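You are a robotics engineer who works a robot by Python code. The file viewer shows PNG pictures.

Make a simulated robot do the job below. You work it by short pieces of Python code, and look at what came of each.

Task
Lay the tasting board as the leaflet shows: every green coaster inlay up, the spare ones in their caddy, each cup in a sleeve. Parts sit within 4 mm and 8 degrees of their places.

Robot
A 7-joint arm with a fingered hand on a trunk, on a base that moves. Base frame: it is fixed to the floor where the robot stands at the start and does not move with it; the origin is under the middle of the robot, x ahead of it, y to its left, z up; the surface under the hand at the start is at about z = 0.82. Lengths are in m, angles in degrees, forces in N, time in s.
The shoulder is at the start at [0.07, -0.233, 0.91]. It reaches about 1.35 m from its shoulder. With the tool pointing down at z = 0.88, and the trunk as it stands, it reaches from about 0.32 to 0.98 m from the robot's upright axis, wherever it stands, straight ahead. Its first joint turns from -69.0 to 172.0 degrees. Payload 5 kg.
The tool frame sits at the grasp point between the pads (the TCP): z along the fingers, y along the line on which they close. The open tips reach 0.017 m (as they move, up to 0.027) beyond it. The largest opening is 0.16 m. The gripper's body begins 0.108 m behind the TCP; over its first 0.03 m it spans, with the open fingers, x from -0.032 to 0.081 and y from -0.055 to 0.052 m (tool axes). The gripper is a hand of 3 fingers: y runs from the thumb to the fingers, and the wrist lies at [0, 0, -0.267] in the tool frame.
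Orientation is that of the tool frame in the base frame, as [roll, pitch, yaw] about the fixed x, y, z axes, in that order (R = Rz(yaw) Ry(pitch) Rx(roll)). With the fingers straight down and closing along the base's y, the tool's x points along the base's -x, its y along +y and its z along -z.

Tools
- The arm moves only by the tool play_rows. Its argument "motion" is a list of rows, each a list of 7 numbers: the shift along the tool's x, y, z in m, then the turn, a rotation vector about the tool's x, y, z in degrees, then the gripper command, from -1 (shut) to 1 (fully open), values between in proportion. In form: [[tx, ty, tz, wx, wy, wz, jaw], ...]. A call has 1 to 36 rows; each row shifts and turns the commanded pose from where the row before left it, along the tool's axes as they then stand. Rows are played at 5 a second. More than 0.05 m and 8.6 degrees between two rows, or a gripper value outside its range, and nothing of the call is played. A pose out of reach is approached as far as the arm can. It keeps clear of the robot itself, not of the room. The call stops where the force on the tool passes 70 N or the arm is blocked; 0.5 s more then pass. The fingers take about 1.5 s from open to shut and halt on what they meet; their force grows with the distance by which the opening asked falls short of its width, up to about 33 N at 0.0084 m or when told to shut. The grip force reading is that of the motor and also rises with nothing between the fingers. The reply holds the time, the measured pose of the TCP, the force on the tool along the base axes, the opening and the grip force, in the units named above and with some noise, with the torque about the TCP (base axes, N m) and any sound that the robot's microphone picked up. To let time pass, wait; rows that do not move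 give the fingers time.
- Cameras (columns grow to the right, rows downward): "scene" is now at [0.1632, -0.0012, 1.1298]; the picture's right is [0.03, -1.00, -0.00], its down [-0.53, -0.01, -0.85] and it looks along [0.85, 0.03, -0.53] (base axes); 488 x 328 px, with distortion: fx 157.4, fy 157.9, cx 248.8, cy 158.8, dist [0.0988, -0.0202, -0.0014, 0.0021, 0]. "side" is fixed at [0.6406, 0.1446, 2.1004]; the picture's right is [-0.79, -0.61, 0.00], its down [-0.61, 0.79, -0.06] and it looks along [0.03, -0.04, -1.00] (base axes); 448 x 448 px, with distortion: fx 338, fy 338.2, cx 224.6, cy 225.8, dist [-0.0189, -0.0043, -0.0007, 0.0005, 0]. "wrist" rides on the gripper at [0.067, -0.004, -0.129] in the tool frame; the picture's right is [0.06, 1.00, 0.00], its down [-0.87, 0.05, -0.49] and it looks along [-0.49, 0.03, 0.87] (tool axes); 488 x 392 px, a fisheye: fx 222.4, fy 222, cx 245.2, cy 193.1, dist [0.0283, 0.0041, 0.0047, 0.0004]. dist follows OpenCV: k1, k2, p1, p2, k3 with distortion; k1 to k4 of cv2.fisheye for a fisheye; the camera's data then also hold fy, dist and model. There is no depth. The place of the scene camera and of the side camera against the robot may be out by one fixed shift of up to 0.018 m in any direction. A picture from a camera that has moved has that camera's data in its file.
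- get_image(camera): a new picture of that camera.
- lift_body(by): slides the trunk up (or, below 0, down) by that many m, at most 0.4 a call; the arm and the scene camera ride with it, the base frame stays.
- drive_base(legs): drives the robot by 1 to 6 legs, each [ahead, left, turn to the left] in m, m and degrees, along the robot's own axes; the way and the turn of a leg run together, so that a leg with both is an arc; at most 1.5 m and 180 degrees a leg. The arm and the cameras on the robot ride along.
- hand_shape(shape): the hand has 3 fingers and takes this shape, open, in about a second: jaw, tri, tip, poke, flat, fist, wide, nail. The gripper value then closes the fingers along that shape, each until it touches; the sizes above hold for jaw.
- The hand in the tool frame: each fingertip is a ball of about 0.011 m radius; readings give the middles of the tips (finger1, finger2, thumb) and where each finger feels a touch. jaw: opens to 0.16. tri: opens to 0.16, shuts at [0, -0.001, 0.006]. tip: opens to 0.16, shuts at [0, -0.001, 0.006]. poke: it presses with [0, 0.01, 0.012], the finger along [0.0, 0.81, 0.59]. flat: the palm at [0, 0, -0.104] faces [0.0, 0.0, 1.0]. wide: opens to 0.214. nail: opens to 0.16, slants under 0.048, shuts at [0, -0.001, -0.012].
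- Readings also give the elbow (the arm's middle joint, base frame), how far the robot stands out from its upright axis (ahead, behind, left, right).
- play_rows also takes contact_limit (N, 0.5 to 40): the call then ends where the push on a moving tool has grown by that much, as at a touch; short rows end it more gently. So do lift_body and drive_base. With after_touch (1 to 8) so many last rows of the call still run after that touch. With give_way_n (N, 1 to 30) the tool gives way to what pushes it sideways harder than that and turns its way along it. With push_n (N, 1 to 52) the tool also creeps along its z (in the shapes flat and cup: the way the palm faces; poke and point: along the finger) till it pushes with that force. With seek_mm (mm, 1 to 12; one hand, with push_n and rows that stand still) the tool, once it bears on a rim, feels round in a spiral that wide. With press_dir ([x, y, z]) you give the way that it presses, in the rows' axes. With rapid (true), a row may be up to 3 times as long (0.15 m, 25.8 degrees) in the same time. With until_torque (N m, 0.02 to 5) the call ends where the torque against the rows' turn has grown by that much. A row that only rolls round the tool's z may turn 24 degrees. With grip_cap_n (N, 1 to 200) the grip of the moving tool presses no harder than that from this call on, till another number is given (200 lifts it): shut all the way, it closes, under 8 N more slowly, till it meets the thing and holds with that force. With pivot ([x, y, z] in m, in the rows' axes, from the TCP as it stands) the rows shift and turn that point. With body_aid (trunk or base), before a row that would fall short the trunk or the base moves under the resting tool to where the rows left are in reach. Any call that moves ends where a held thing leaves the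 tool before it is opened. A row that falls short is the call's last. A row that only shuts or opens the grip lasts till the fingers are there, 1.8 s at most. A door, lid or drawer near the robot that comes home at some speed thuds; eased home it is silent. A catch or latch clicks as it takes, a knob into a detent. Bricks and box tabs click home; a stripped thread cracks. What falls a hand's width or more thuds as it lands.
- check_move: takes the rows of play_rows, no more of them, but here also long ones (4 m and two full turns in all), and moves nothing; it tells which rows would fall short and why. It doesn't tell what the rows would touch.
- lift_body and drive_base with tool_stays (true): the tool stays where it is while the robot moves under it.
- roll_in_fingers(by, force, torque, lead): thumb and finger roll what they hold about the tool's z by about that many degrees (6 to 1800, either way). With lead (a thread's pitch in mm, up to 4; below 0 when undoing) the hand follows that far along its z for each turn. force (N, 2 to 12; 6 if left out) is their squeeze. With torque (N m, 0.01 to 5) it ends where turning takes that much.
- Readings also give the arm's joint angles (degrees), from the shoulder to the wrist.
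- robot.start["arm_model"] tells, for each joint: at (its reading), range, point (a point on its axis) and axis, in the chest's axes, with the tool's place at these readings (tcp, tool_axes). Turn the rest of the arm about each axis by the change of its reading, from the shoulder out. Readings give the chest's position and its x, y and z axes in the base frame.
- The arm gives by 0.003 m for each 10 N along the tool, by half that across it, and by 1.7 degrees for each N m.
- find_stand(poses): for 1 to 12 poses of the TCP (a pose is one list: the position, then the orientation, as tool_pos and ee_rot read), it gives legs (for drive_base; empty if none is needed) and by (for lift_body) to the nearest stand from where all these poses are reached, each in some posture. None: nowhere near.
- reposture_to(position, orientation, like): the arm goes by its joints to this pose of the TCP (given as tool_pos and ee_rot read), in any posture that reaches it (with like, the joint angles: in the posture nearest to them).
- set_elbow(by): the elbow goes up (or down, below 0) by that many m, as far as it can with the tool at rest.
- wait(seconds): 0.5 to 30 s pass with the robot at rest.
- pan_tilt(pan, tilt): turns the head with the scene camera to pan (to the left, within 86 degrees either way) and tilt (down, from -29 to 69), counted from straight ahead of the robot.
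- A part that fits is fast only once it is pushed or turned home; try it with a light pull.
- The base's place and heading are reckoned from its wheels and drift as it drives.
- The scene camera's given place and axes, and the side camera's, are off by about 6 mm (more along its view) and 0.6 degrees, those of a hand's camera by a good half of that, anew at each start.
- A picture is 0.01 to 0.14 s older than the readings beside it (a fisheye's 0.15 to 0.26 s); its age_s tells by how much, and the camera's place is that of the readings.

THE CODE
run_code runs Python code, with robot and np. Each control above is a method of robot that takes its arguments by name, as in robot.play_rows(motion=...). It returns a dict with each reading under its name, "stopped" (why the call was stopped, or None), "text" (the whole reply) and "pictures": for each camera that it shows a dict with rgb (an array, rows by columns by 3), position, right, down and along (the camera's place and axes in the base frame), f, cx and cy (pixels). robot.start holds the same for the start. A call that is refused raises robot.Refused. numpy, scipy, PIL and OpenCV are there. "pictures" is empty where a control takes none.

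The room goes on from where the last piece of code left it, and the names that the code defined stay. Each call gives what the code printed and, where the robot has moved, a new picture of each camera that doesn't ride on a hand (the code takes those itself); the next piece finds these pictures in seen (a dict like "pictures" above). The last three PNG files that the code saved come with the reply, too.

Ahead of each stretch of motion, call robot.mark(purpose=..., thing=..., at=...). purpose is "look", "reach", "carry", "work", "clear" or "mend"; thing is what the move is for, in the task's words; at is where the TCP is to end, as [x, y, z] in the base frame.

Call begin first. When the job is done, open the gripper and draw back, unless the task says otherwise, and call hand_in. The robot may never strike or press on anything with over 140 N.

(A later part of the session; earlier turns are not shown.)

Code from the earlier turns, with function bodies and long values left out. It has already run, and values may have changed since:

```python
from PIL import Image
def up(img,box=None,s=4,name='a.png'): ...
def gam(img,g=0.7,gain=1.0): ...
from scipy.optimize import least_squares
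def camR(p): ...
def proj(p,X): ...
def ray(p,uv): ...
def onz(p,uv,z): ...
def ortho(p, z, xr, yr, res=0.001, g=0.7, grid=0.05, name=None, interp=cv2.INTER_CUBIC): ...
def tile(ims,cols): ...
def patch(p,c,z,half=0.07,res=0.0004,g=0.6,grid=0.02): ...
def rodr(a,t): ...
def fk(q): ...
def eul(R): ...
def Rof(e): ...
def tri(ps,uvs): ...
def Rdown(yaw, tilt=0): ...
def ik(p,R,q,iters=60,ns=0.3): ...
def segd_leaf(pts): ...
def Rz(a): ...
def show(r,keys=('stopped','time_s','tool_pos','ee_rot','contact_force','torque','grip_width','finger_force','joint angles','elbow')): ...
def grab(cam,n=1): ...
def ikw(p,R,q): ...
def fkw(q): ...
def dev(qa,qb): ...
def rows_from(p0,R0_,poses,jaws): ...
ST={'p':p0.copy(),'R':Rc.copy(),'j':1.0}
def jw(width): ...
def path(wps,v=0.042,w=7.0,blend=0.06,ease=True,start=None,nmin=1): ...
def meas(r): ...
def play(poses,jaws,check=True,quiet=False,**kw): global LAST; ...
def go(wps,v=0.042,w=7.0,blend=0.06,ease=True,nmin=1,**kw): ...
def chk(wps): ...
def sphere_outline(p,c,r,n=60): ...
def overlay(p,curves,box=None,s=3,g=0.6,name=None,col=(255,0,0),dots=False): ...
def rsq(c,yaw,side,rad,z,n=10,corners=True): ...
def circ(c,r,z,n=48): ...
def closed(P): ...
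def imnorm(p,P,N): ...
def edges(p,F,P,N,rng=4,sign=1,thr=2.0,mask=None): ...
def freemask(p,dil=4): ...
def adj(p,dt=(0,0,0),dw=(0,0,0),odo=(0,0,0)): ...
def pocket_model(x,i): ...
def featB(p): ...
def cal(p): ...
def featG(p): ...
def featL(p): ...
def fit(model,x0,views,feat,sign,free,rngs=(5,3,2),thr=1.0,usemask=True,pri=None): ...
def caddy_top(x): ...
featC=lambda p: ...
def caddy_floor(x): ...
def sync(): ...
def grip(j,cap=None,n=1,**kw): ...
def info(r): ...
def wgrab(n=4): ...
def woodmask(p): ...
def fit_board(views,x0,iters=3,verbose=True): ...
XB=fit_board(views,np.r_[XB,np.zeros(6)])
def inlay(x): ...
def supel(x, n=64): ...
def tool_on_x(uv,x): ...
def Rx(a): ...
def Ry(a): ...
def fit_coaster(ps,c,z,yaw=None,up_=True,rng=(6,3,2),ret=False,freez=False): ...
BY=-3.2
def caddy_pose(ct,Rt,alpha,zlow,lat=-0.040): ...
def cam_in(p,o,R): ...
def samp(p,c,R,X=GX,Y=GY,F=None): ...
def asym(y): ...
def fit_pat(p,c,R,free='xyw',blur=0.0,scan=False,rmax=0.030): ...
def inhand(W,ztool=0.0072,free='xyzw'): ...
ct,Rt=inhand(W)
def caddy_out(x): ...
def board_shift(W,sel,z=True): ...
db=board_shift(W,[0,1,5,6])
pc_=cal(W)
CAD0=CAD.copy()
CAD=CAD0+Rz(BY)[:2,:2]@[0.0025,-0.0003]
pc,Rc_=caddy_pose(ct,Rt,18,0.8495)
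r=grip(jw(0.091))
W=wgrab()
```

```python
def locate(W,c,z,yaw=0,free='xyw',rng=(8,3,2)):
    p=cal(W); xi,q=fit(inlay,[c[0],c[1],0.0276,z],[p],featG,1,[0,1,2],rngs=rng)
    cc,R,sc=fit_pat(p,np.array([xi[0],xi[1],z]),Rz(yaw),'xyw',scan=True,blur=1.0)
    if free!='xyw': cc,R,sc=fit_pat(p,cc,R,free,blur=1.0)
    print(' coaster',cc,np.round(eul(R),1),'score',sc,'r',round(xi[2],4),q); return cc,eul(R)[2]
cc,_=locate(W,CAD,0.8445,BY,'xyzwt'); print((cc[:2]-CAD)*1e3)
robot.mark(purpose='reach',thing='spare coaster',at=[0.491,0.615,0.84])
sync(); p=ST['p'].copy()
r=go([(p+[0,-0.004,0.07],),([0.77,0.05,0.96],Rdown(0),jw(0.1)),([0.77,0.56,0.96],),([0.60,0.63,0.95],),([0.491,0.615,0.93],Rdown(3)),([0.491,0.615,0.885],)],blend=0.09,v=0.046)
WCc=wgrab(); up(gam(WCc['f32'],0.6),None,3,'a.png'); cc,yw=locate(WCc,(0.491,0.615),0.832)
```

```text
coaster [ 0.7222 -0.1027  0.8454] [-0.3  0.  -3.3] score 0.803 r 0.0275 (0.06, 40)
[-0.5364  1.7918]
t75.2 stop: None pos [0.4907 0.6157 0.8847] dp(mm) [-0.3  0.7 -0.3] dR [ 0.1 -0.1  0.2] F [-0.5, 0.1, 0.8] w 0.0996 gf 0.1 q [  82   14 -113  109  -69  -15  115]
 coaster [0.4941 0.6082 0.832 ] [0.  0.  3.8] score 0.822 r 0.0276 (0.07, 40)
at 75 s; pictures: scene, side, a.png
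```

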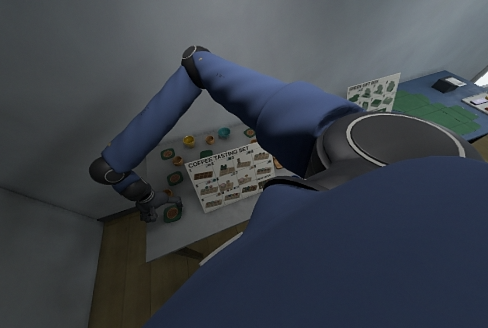

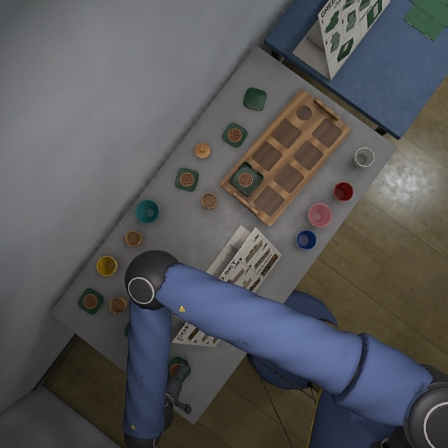

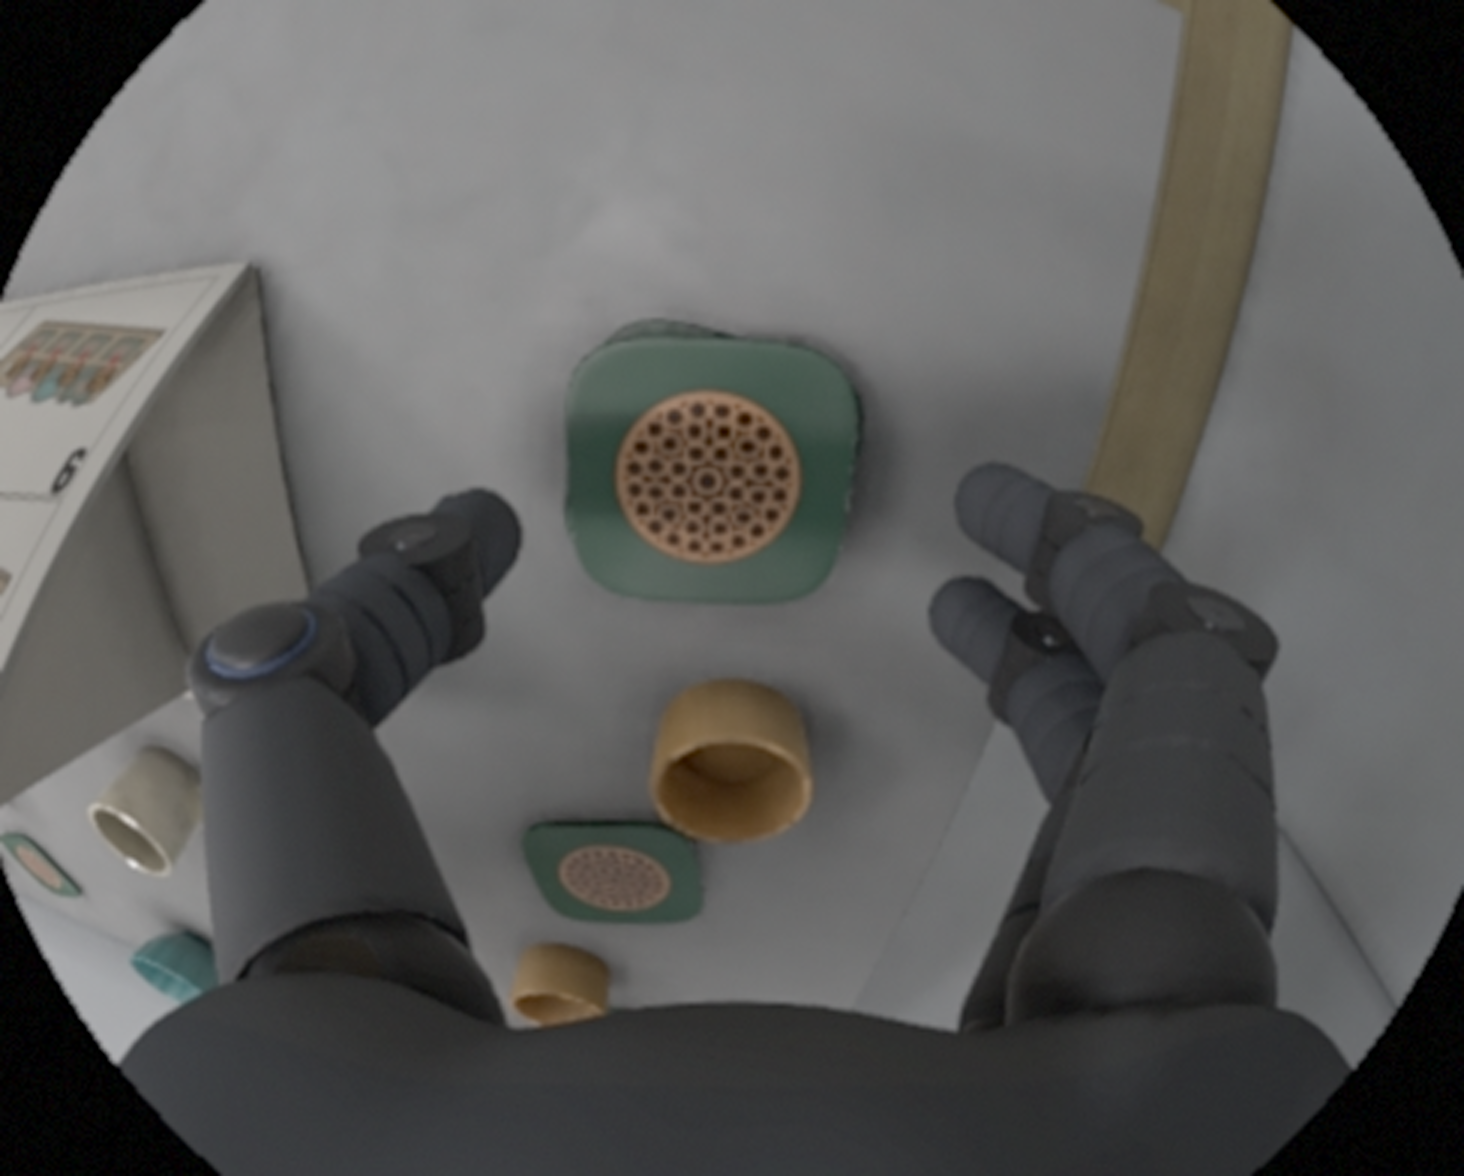

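```python
sync()
r=go([([cc[0],cc[1]+0.001,0.856],Rdown(yw)),([cc[0],cc[1]+0.001,0.8395],)],v=0.012,blend=0.006)
r=grip(-1,8); print(r['fingertips'],r.get('touch'),r.get('mean force'))
W=wgrab(); ct,Rt=inhand(W,0.006)
if r.get('touch') and all(t is not None for t in r['touch']) and r['grip_width']>0.076:
    robot.mark(purpose='carry',thing='spare coaster',at=[0.722,-0.108,0.88])
    pc,Rc_=caddy_pose(ct,Rt,16,0.852); sync(); p=ST['p'].copy()
    r=go([(p+[0,0,0.10],),([0.60,0.63,0.96],),([0.77,0.56,0.96],Rdown(0)),([0.77,0.05,0.96],),(pc+[0,0,0.07],Rc_),(pc+[0,0,0.028],)],blend=0.09,v=0.046)
    W=wgrab(); up(gam(W['f32'],0.6),None,3,'a.png'); ct,Rt=inhand(W,0.006); db=board_shift(W,[0,1,5,6])
```

```text
t76.8 stop: None pos [0.4959 0.6099 0.8377] dp(mm) [ 1.8  0.7 -1.8] dR [-0.1  0.3 -0.2] F [0.3, -0.4, -0.2] w 0.0996 gf 0.0 q [  80   14 -115  106  -66  -17  111]
t78.7 stop: None pos [0.4959 0.6096 0.8376] dp(mm) [ 1.8  0.4 -1.9] dR [-0.1  0.3 -0.2] F [0.1, -0.7, 0.6] w 0.0787 gf 8.4 q [  80   14 -115  106  -66  -17  111]
[[0.0148, 0.0414, -0.0005], [-0.0145, 0.0427, 0.0004], [-0.0007, -0.0589, 0.0051]] [[0.0153, 0.034, 0.0053], [-0.0147, 0.034, 0.0051], [0.0002, -0.0491, 0.0047]] [0.03, 0.29, 0.68]
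 in hand (z-up frame): [-1.6 -1.3 -6.1] [0.  0.  1.1] 0.166
t84.8 stop: None pos [ 0.7235 -0.1067  0.9042] dp(mm) [-0.7  0.3  0.8] dR [-0.3 -0.2 -0.2] F [0.4, -0.2, -0.8] w 0.0735 gf 8.1 q [  92   95 -122  103  -52    6   36]
 in hand (z-up frame): [ 0.7 -5.1 -8.4] [0.  0.  1.4] 0.786
 board shift mm [ 1.8  0.7 -0.7] med 0.26 69
at 85 s; pictures: scene, side, a.png
```

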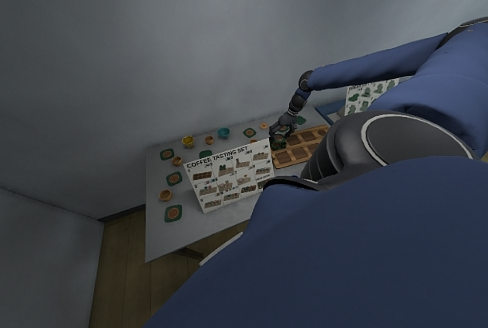

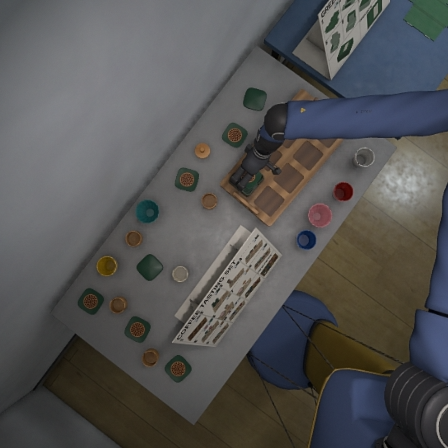

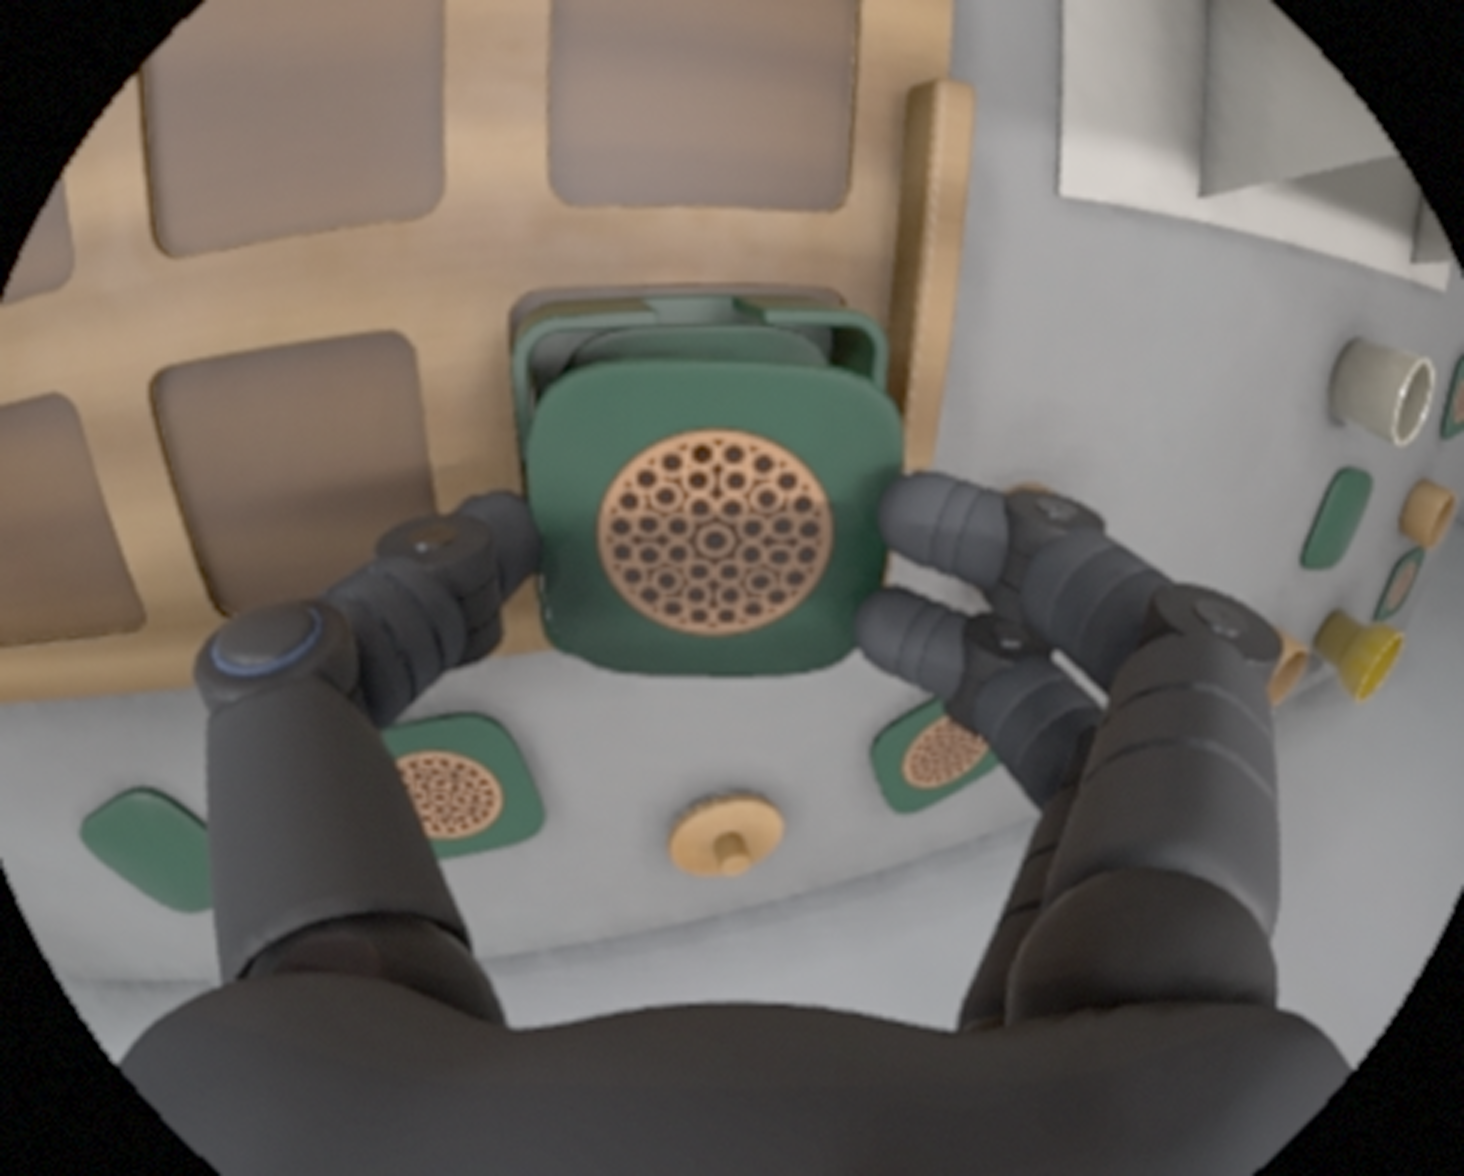

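```python
print(r['fingertips'],r.get('touch'))
ct,Rt=inhand(W,0.008,'xyzwt')
f=r['fingertips'][0]; a=tool_on_x((1055,510),0.027); print('dip',a,'slant',np.degrees(np.arctan2(a[1]-f[1],f[2]-a[2])))
up(gam(W['f32'],0.5),(140,100,380,250),6,'a.png');
```

```text
[[0.0151, 0.0392, -0.0033], [-0.0148, 0.0396, -0.0019], [0.0, -0.056, 0.0051]] [[0.0091, 0.0367, 0.0081], [-0.0092, 0.0375, 0.0095], [0.0002, -0.0455, 0.0044]]
 in hand (z-up frame): [-0.3 -5.  -6.2] [-2.7  3.6  0.8] 0.818
dip [ 0.027   0.0558 -0.0269] slant 35.153340831808116
at 85 s; pictures: a.png
```

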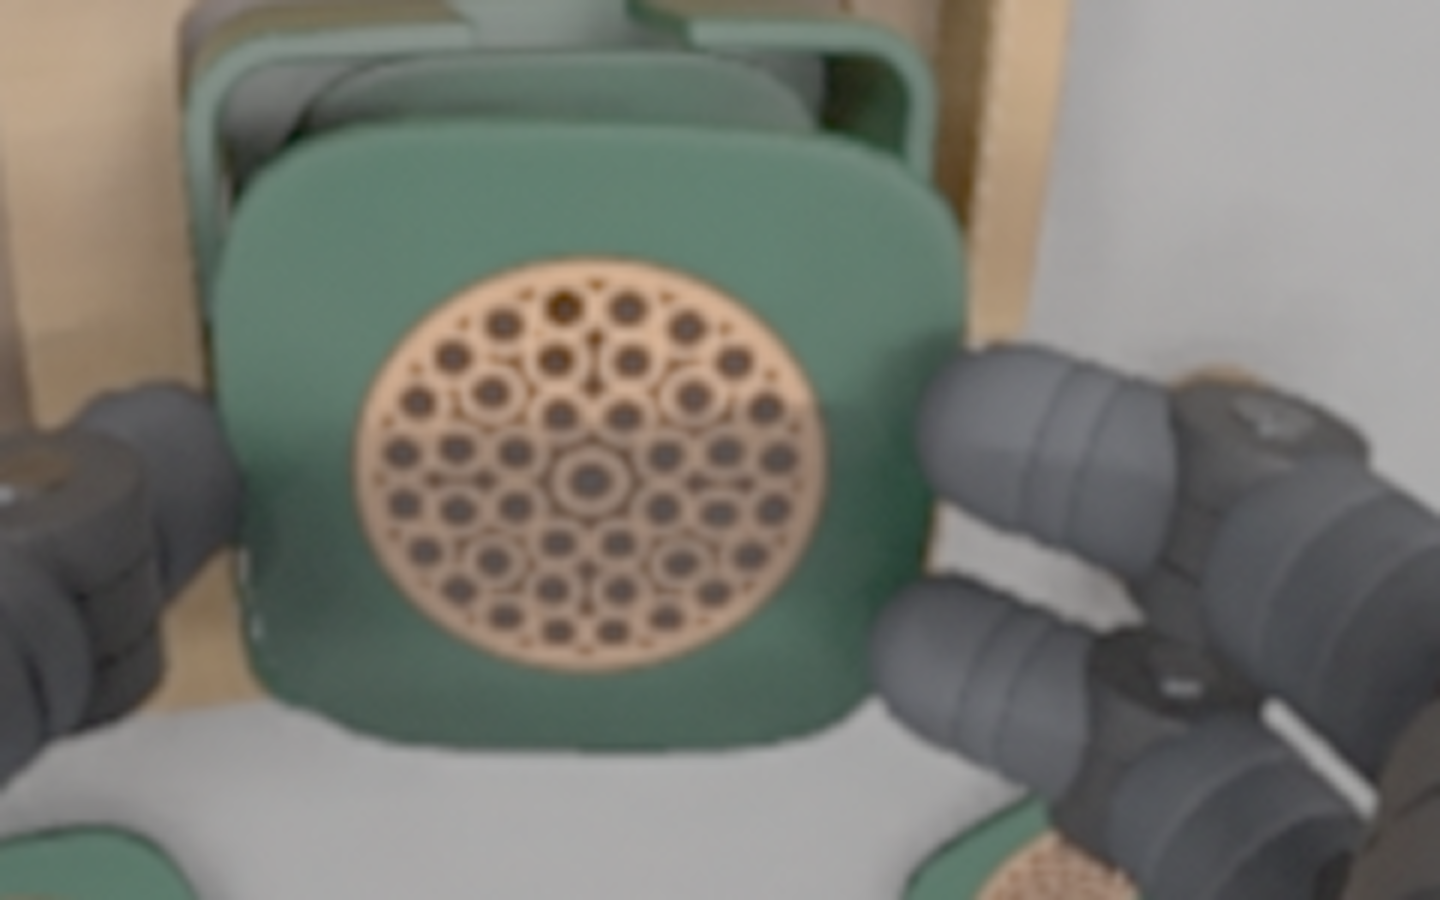

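```python
CAD=CAD0+db[:2]+[0.0004,-0.0014]
Rt2=np.diag([-1.,1,-1])@Rof([-2.7,2.5,1.0])
pc,Rc_=caddy_pose(ct,Rt2,14.5,0.854); print(pc,eul(Rc_))
pc[2]=0.8762
sync()
r=go([(pc+[0,0.001,0.021],Rc_),(pc+[0,0.001,0],)],v=0.005,blend=0.002,ease=False,contact_limit=2); print(r.get('touch'))
W=wgrab(); a=up(gam(W['f32'],0.6),(130,80,370,260),3,'a.png');
if not r['stopped']:
    robot.mark(purpose='clear',thing='spare coaster',at=[0.722,-0.109,0.92])
    r=grip(jw(0.091)); print(r['fingertips'],r.get('touch'))
    W=wgrab(); b=up(gam(W['f32'],0.6),(130,80,370,260),3,'a.png'); Image.fromarray(tile([a,b],2)).save('a.png')
    cc,_=locate(W,CAD,0.851,BY,'xyzwt'); print((cc[:2]-CAD)*1e3)
```

```text
[ 0.7227 -0.1034  0.8776] [162.7472   2.0918 175.1045]
t87.2 stop: None pos [ 0.7219 -0.1032  0.8776] dp(mm) [-0.8 -0.8  1.4] dR [ 0.2 -0.   0. ] F [0.2, 0.2, 0.5] w 0.0735 gf 8.4 q [  90   94 -124  102  -44    6   35]
[[0.0091, 0.0368, 0.0077], [-0.0094, 0.0368, 0.0105], [0.0005, -0.0458, 0.0052]]
t88.3 stop: None pos [ 0.7218 -0.1033  0.8778] dp(mm) [-0.9 -0.9  1.6] dR [ 0.4  0.1 -0.2] F [-0.7, -0.4, 0.3] w 0.0915 gf 0.1 q [  90   94 -124  102  -44    6   35]
[[0.0152, 0.0545, 0.0066], [-0.0148, 0.0548, 0.0062], [0.0001, -0.0584, 0.0057]] None
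 coaster [ 0.7207 -0.1029  0.8531] [-0.2 -0.  -2.7] score 0.809 r 0.0277 (0.06, 40)
[-1.7239  1.8585]
at 88 s; pictures: scene, side, a.png
```

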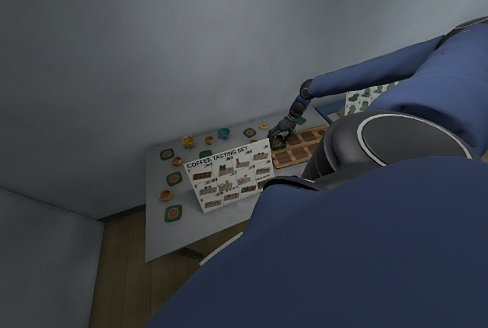

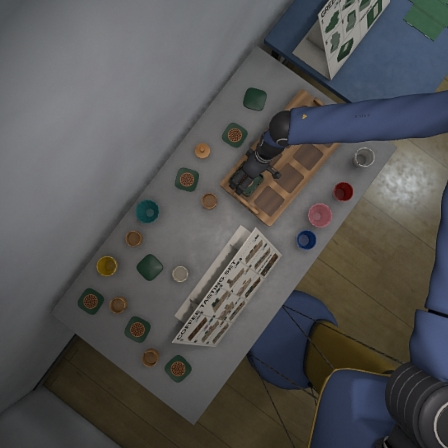

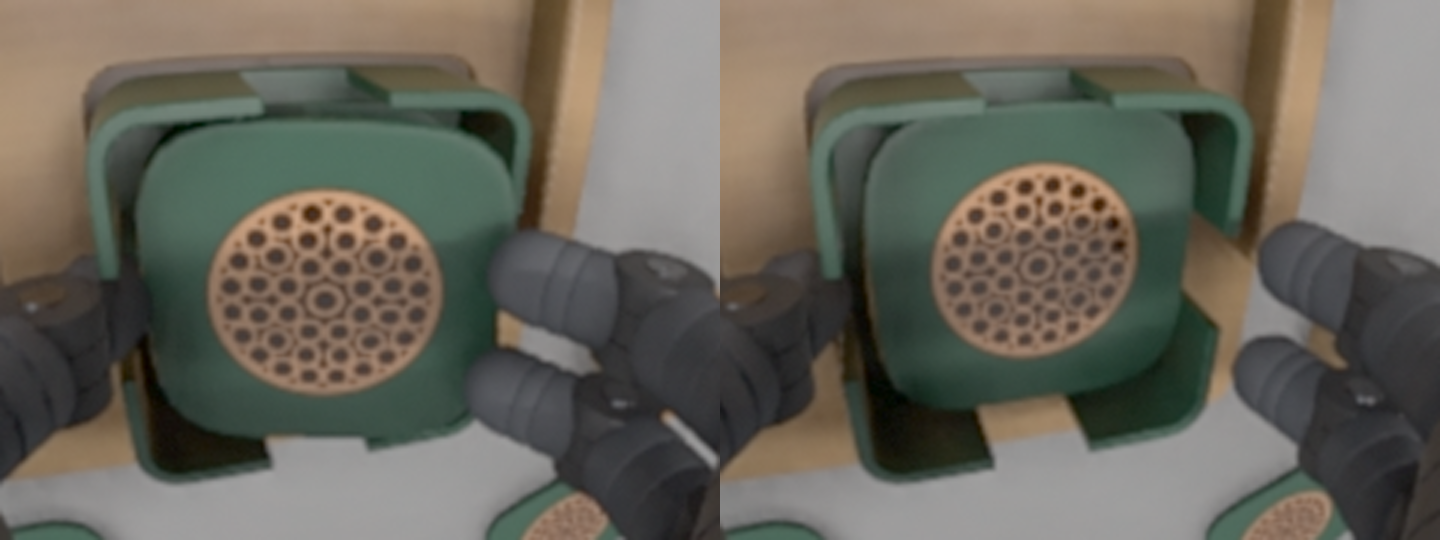

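```python
robot.mark(purpose='reach',thing='spare coaster',at=[0.9,0.03,0.836])
sync(); p=ST['p'].copy()
r=go([(p+[0,-0.003,0.06],),([0.89,0.02,0.925],Rdown(24),jw(0.096)),([0.9,0.03,0.866],)],blend=0.05)
W=wgrab(); cc,yw=locate(W,(0.9,0.03),0.8258,24); up(gam(W['f32'],0.6),None,2.5,'a.png');
```

```text
t90.8 stop: None pos [0.8996 0.0311 0.8638] dp(mm) [-0.4  1.1 -2.2] dR [-0.3  0.3  0.3] F [0.4, 0.7, 0.7] w 0.0947 gf 0.1 q [  87   64 -119   85  -58    1   21]
 coaster [0.9012 0.0288 0.8258] [ 0.   0.  21.2] score 0.933 r 0.0275 (0.05, 40)
at 91 s; pictures: scene, side, a.png
```

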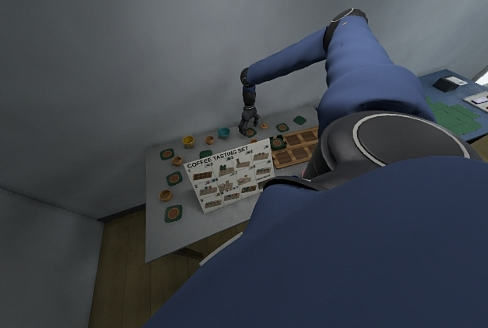

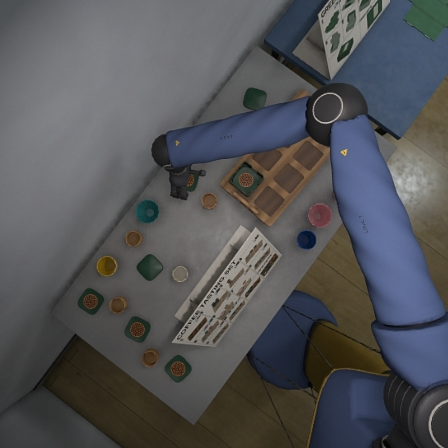

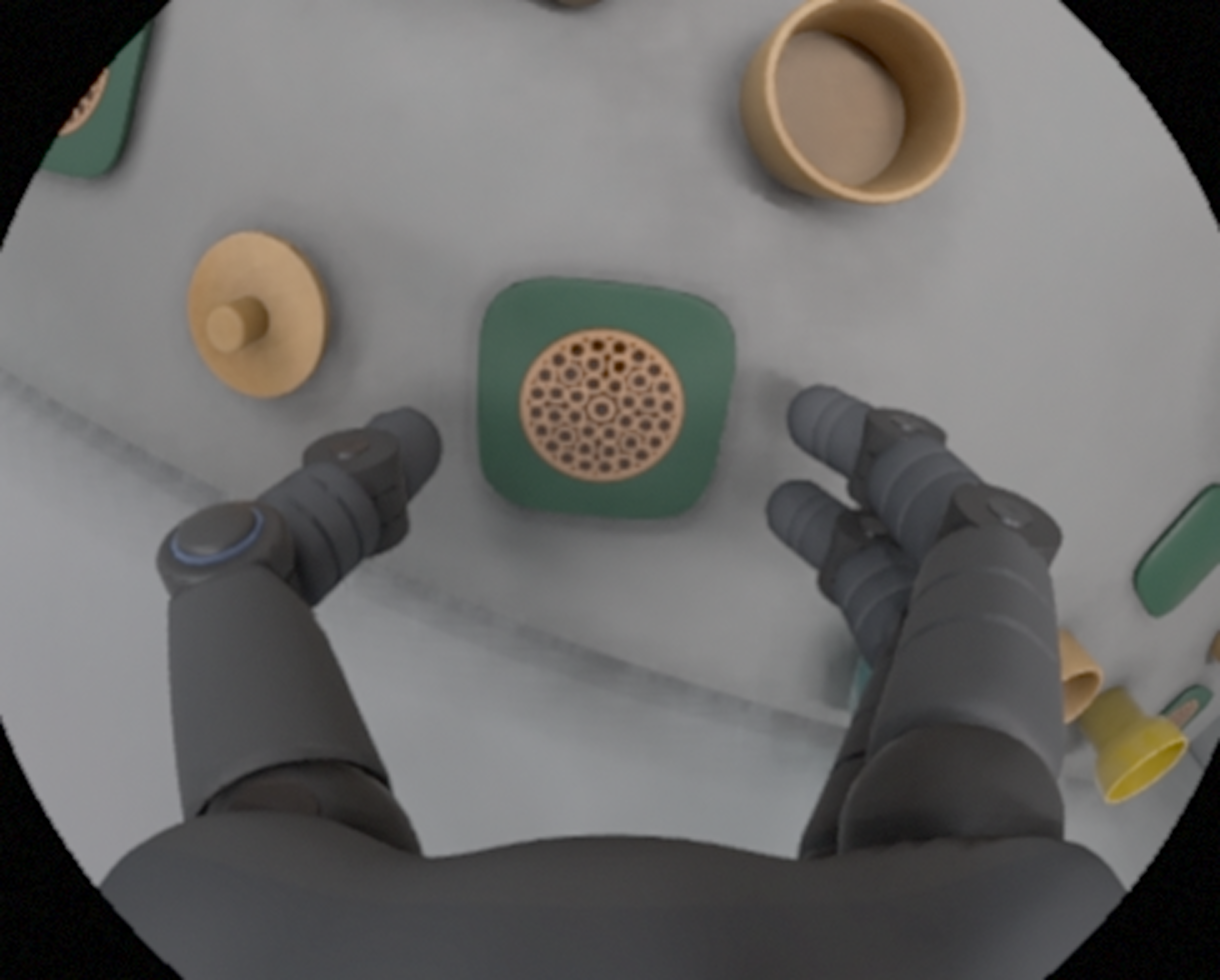

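```python
sync()
Rg=Rz(yw)@Rx(0.6)@Rdown(0); c=cc[:2]+Rz(yw)[:2,:2]@[0,0.001]
r=go([([c[0],c[1],0.846],Rg,jw(0.089)),([c[0],c[1],0.836],)],v=0.006,blend=0.003); print(r['fingertips'],r.get('touch'),r['torque'])
r=grip(-1,10); print(r['fingertips'],r.get('touch'),r.get('mean force'),r['torque'])
W=wgrab(); up(gam(W['f32'],0.5),(140,100,380,250),6,'a.png');
```

```text
t92.6 stop: None pos [0.9005 0.0299 0.8384] dp(mm) [-0.3  0.2  2.4] dR [ 0.4 -0.4 -0. ] F [-0.1, 0.8, 2.8] w 0.0895 gf 0.1 q [  84   64 -118   83  -55    2   23]
[[0.0152, 0.0548, 0.0063], [-0.0145, 0.0556, 0.0073], [0.0003, -0.0558, 0.0043]] [None, [-0.0101, 0.0575, 0.019], [0.0053, -0.063, 0.0166]] [-0.01, -0.04, 0.01]
t93.3 stop: None pos [0.9004 0.0298 0.8386] dp(mm) [-0.4  0.1  2.6] dR [ 0.3 -0.4 -0. ] F [-0.4, -0.2, 3.7] w 0.0778 gf 0.1 q [  84   64 -118   83  -55    1   23]
[[0.0144, 0.0486, 0.0068], [-0.0144, 0.0492, 0.0062], [0.0006, -0.0509, 0.0055]] [[0.0153, 0.0411, 0.0117], [-0.011, 0.048, 0.0165], [0.0026, -0.0536, 0.0166]] [0.04, 0.21, 3.16] [-0.05, 0.01, -0.03]
at 93 s; pictures: scene, side, a.png
```

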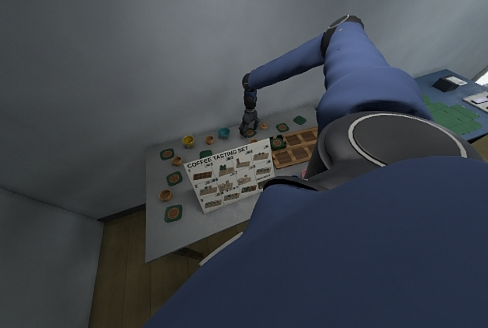

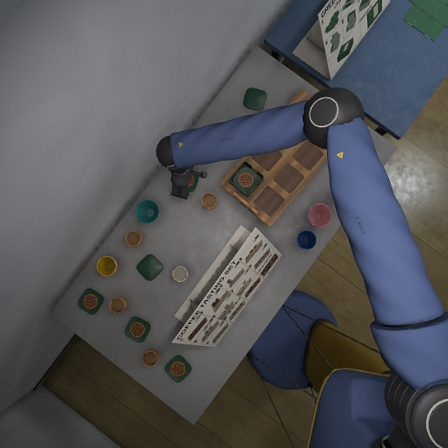

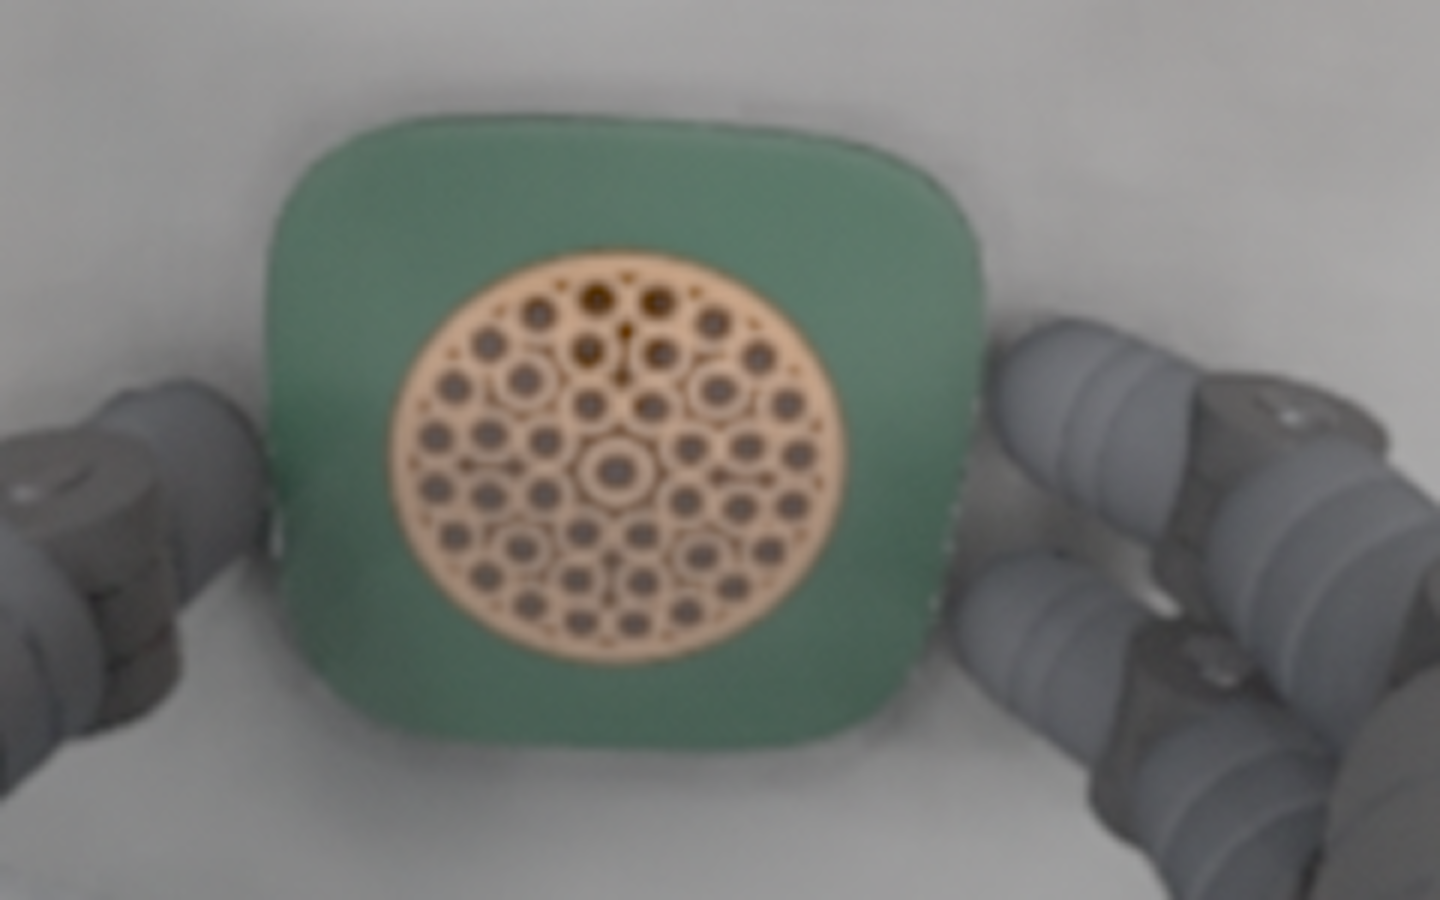

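```python
r=grip(-1,10,n=5); print(r['fingertips'],r.get('touch'),r.get('mean force'),r['torque'])
W=wgrab(); up(gam(W['f32'],0.5),(140,100,380,250),6,'a.png');
```

```text
t94.4 stop: None pos [0.9014 0.029  0.839 ] dp(mm) [ 0.6 -0.7  3. ] dR [ 0.4 -0.2  0.1] F [-1.1, -1.4, 4.8] w 0.0724 gf 4.4 q [  84   64 -118   83  -55    2   23]
[[0.0154, 0.0439, 0.004], [-0.015, 0.0471, 0.0055], [-0.0002, -0.0492, 0.0046]] [[0.0157, 0.0415, 0.0115], [-0.0151, 0.0409, 0.0134], [0.0005, -0.043, 0.0103]] [0.14, -0.64, 3.79] [0.05, 0.01, -0.03]
at 94 s; pictures: scene, side, a.png
```

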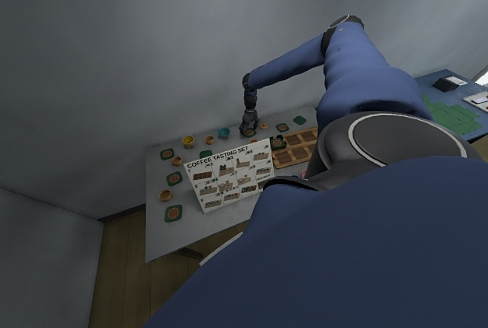

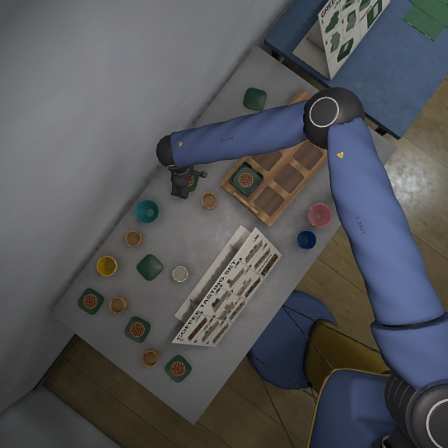

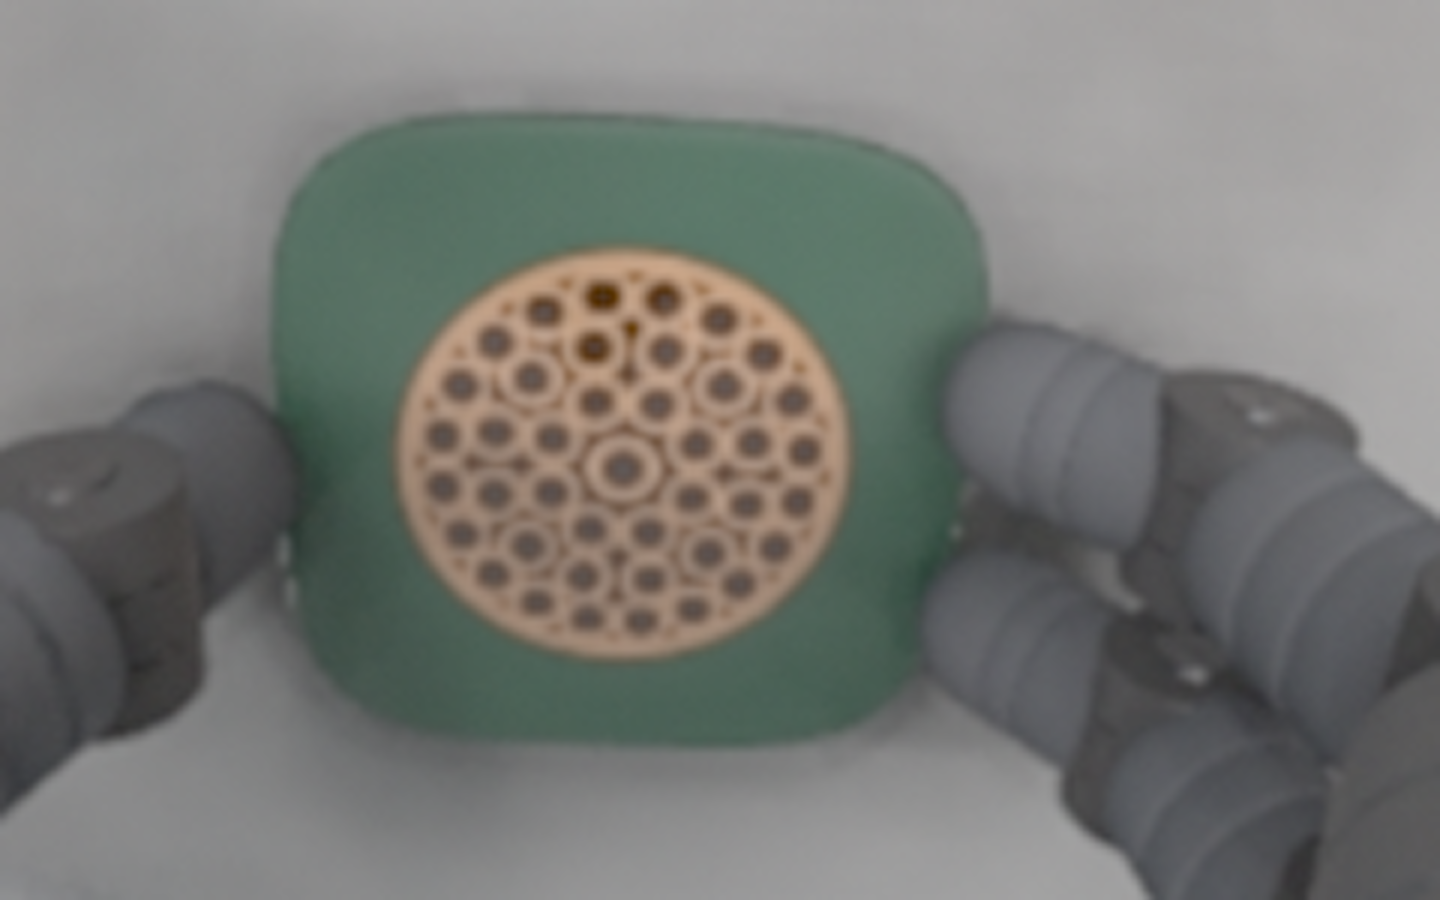

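```python
r=play([(ST['p']+[0,0,0.0025],ST['R'])]*5,[jw(0.065)]*5,check=False,grip_cap_n=10); print(r['fingertips'],r.get('touch'),r.get('mean force'),r['torque'])
W=wgrab(); up(gam(W['f32'],0.5),(140,100,380,250),6,'a.png');
```

```text
t95.8 stop: None pos [0.901  0.0297 0.8409] dp(mm) [ 0.2 -0.   2.4] dR [ 0.3 -0.3  0.1] F [0.1, -1.0, 4.1] w 0.0696 gf 4.3 q [  84   64 -118   83  -56    1   23]
[[0.0147, 0.0389, 0.0017], [-0.0147, 0.0428, 0.0053], [0.0005, -0.0463, 0.0051]] [None, [-0.0144, 0.0433, 0.0142], [0.0003, -0.0402, 0.014]] [0.26, -0.54, 3.09] [0.05, -0.02, -0.01]
at 96 s; pictures: scene, side, a.png
```

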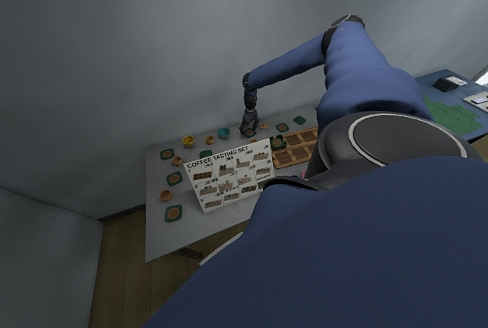

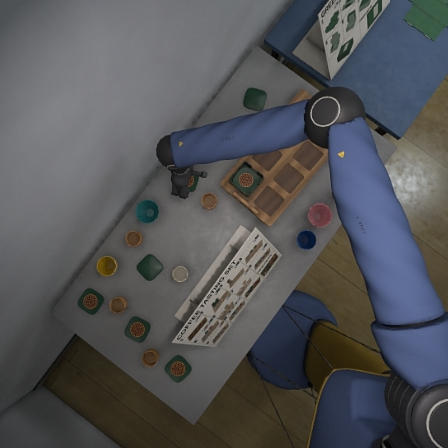

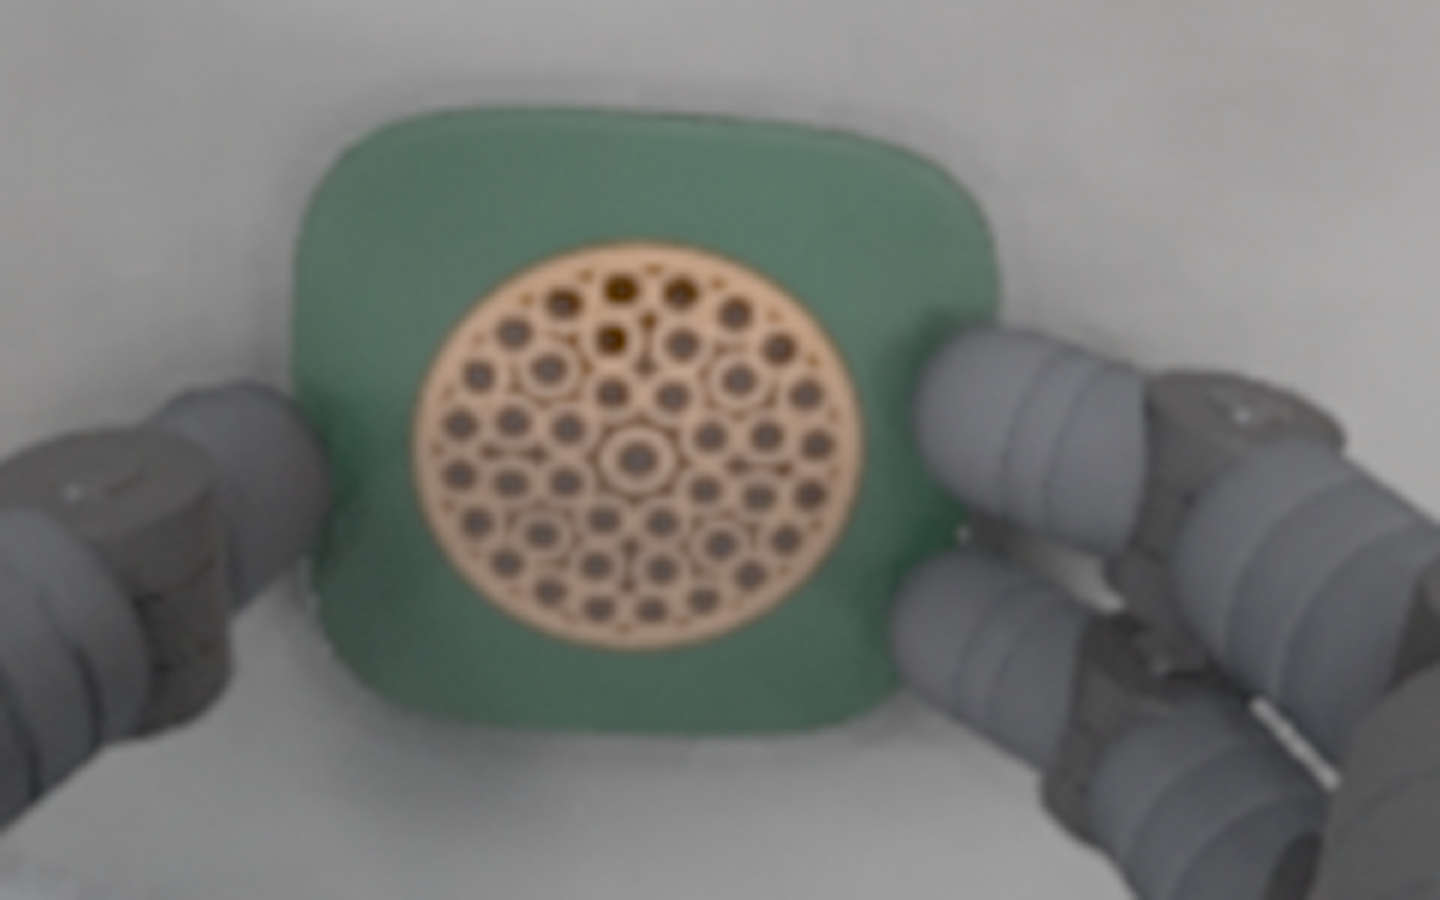

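```python
robot.mark(purpose='mend',thing='spare coaster',at=[0.9,0.034,0.838])
r=play([(ST['p']+[0,0,0.004],ST['R']),(ST['p']+[0,0,0.008],ST['R'])]+[(ST['p']+[0,0,0.008],ST['R'])]*2,[jw(0.076)]*4,check=False); print(r['fingertips'])
r=grip(jw(0.062),n=4); print(r['fingertips'],r.get('touch'))
W=wgrab(6); cc,yw=locate(W,cc,0.8258,21); up(gam(W['f32'],0.45),(140,130,380,240),6,'a.png');
pm,Rm=meas(r); print('coaster in tool',Rm.T@(cc-pm))
```

```text
t97.0 stop: None pos [0.8996 0.0295 0.8484] dp(mm) [-1.2 -0.2  1.9] dR [ 0.3 -0.3  0.2] F [0.1, -0.7, -0.7] w 0.0754 gf 0.1 q [  85   65 -118   84  -56    1   23]
[[0.0152, 0.0479, 0.0058], [-0.0152, 0.0478, 0.0057], [-0.0002, -0.0501, 0.0045]]
t98.4 stop: None pos [0.8995 0.0294 0.8483] dp(mm) [-1.3 -0.3  1.8] dR [ 0.3 -0.3  0.2] F [-0.2, -0.8, -0.2] w 0.0621 gf 0.1 q [  85   65 -118   84  -56    1   23]
[[0.0146, 0.0414, -0.0009], [-0.0144, 0.0422, -0.0012], [0.0002, -0.0427, -0.0034]] None
 coaster [0.9005 0.0306 0.8258] [ 0.   0.  20.4] score 0.904 r 0.0275 (0.05, 40)
coaster in tool [-0.0012  0.0005  0.0225]
at 98 s; pictures: scene, side, a.png
```

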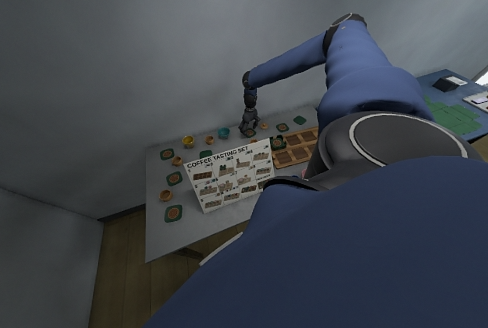

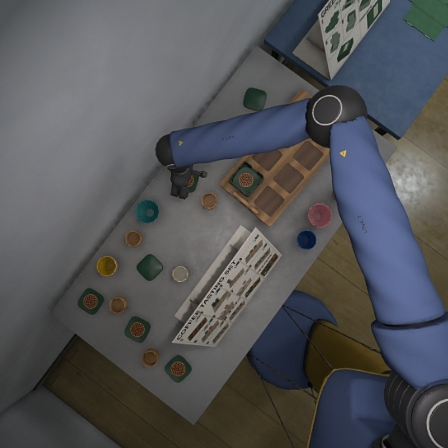

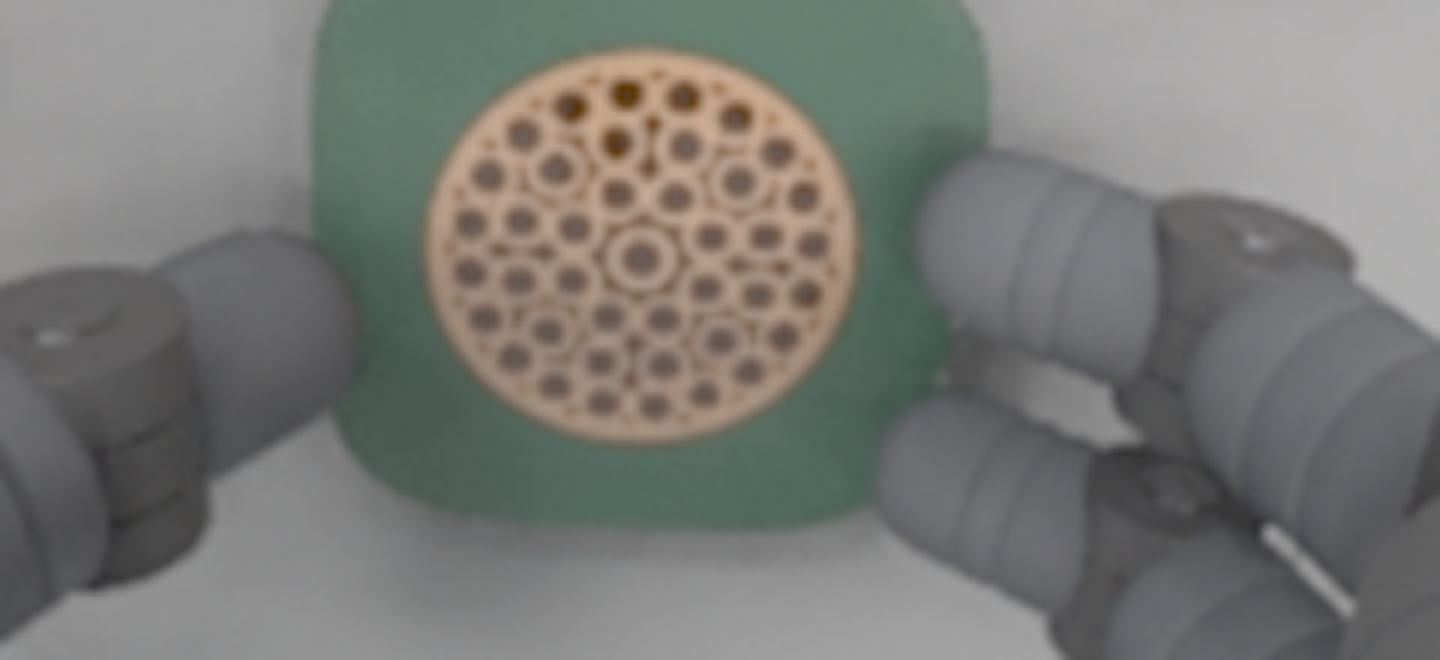

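```python
sync()
Rg=Rz(yw)@Rx(0.9)@Rdown(0); c=cc[:2]+Rz(yw)[:2,:2]@[0,0.001]
r=go([([c[0],c[1],0.842],Rg,jw(0.0665)),([c[0],c[1],0.8335],)],v=0.004,blend=0.002); print(r['fingertips'],r.get('touch'),r['torque'])
r=grip(-1,10,n=6); print(r['fingertips'],r.get('touch'),r.get('mean force'),r['torque'])
W=wgrab(); up(gam(W['f32'],0.5),(140,100,380,250),6,'a.png');
```

```text
t99.7 stop: None pos [0.9027 0.0318 0.8374] dp(mm) [2.6 0.2 3.9] dR [ 0.3 -0.4 -0. ] F [-0.5, -0.7, 8.0] w 0.0649 gf 0.1 q [  84   64 -119   82  -55    2   24]
[[0.0149, 0.0438, 0.0026], [-0.0147, 0.0442, 0.0024], [0.0005, -0.0456, 0.0007]] [[0.015, 0.0412, 0.0124], [-0.0149, 0.0411, 0.0118], [-0.0002, -0.0424, 0.0093]] [0.02, 0.04, -0.04]
t101.1 stop: None pos [0.9012 0.0324 0.8361] dp(mm) [1.1 0.8 2.6] dR [-0.6 -0.3  0.1] F [-0.5, 1.6, 7.4] w 0.0602 gf 9.5 q [  84   63 -119   82  -55    2   24]
[[0.0144, 0.042, -0.0034], [-0.016, 0.0414, -0.0035], [0.0003, -0.0422, -0.0021]] [[0.0089, 0.0392, 0.008], [-0.0085, 0.039, 0.0082], [-0.0006, -0.0437, 0.009]] [-0.42, 0.32, 5.08] [-0.29, -0.08, -0.06]
at 101 s; pictures: scene, side, a.png
```

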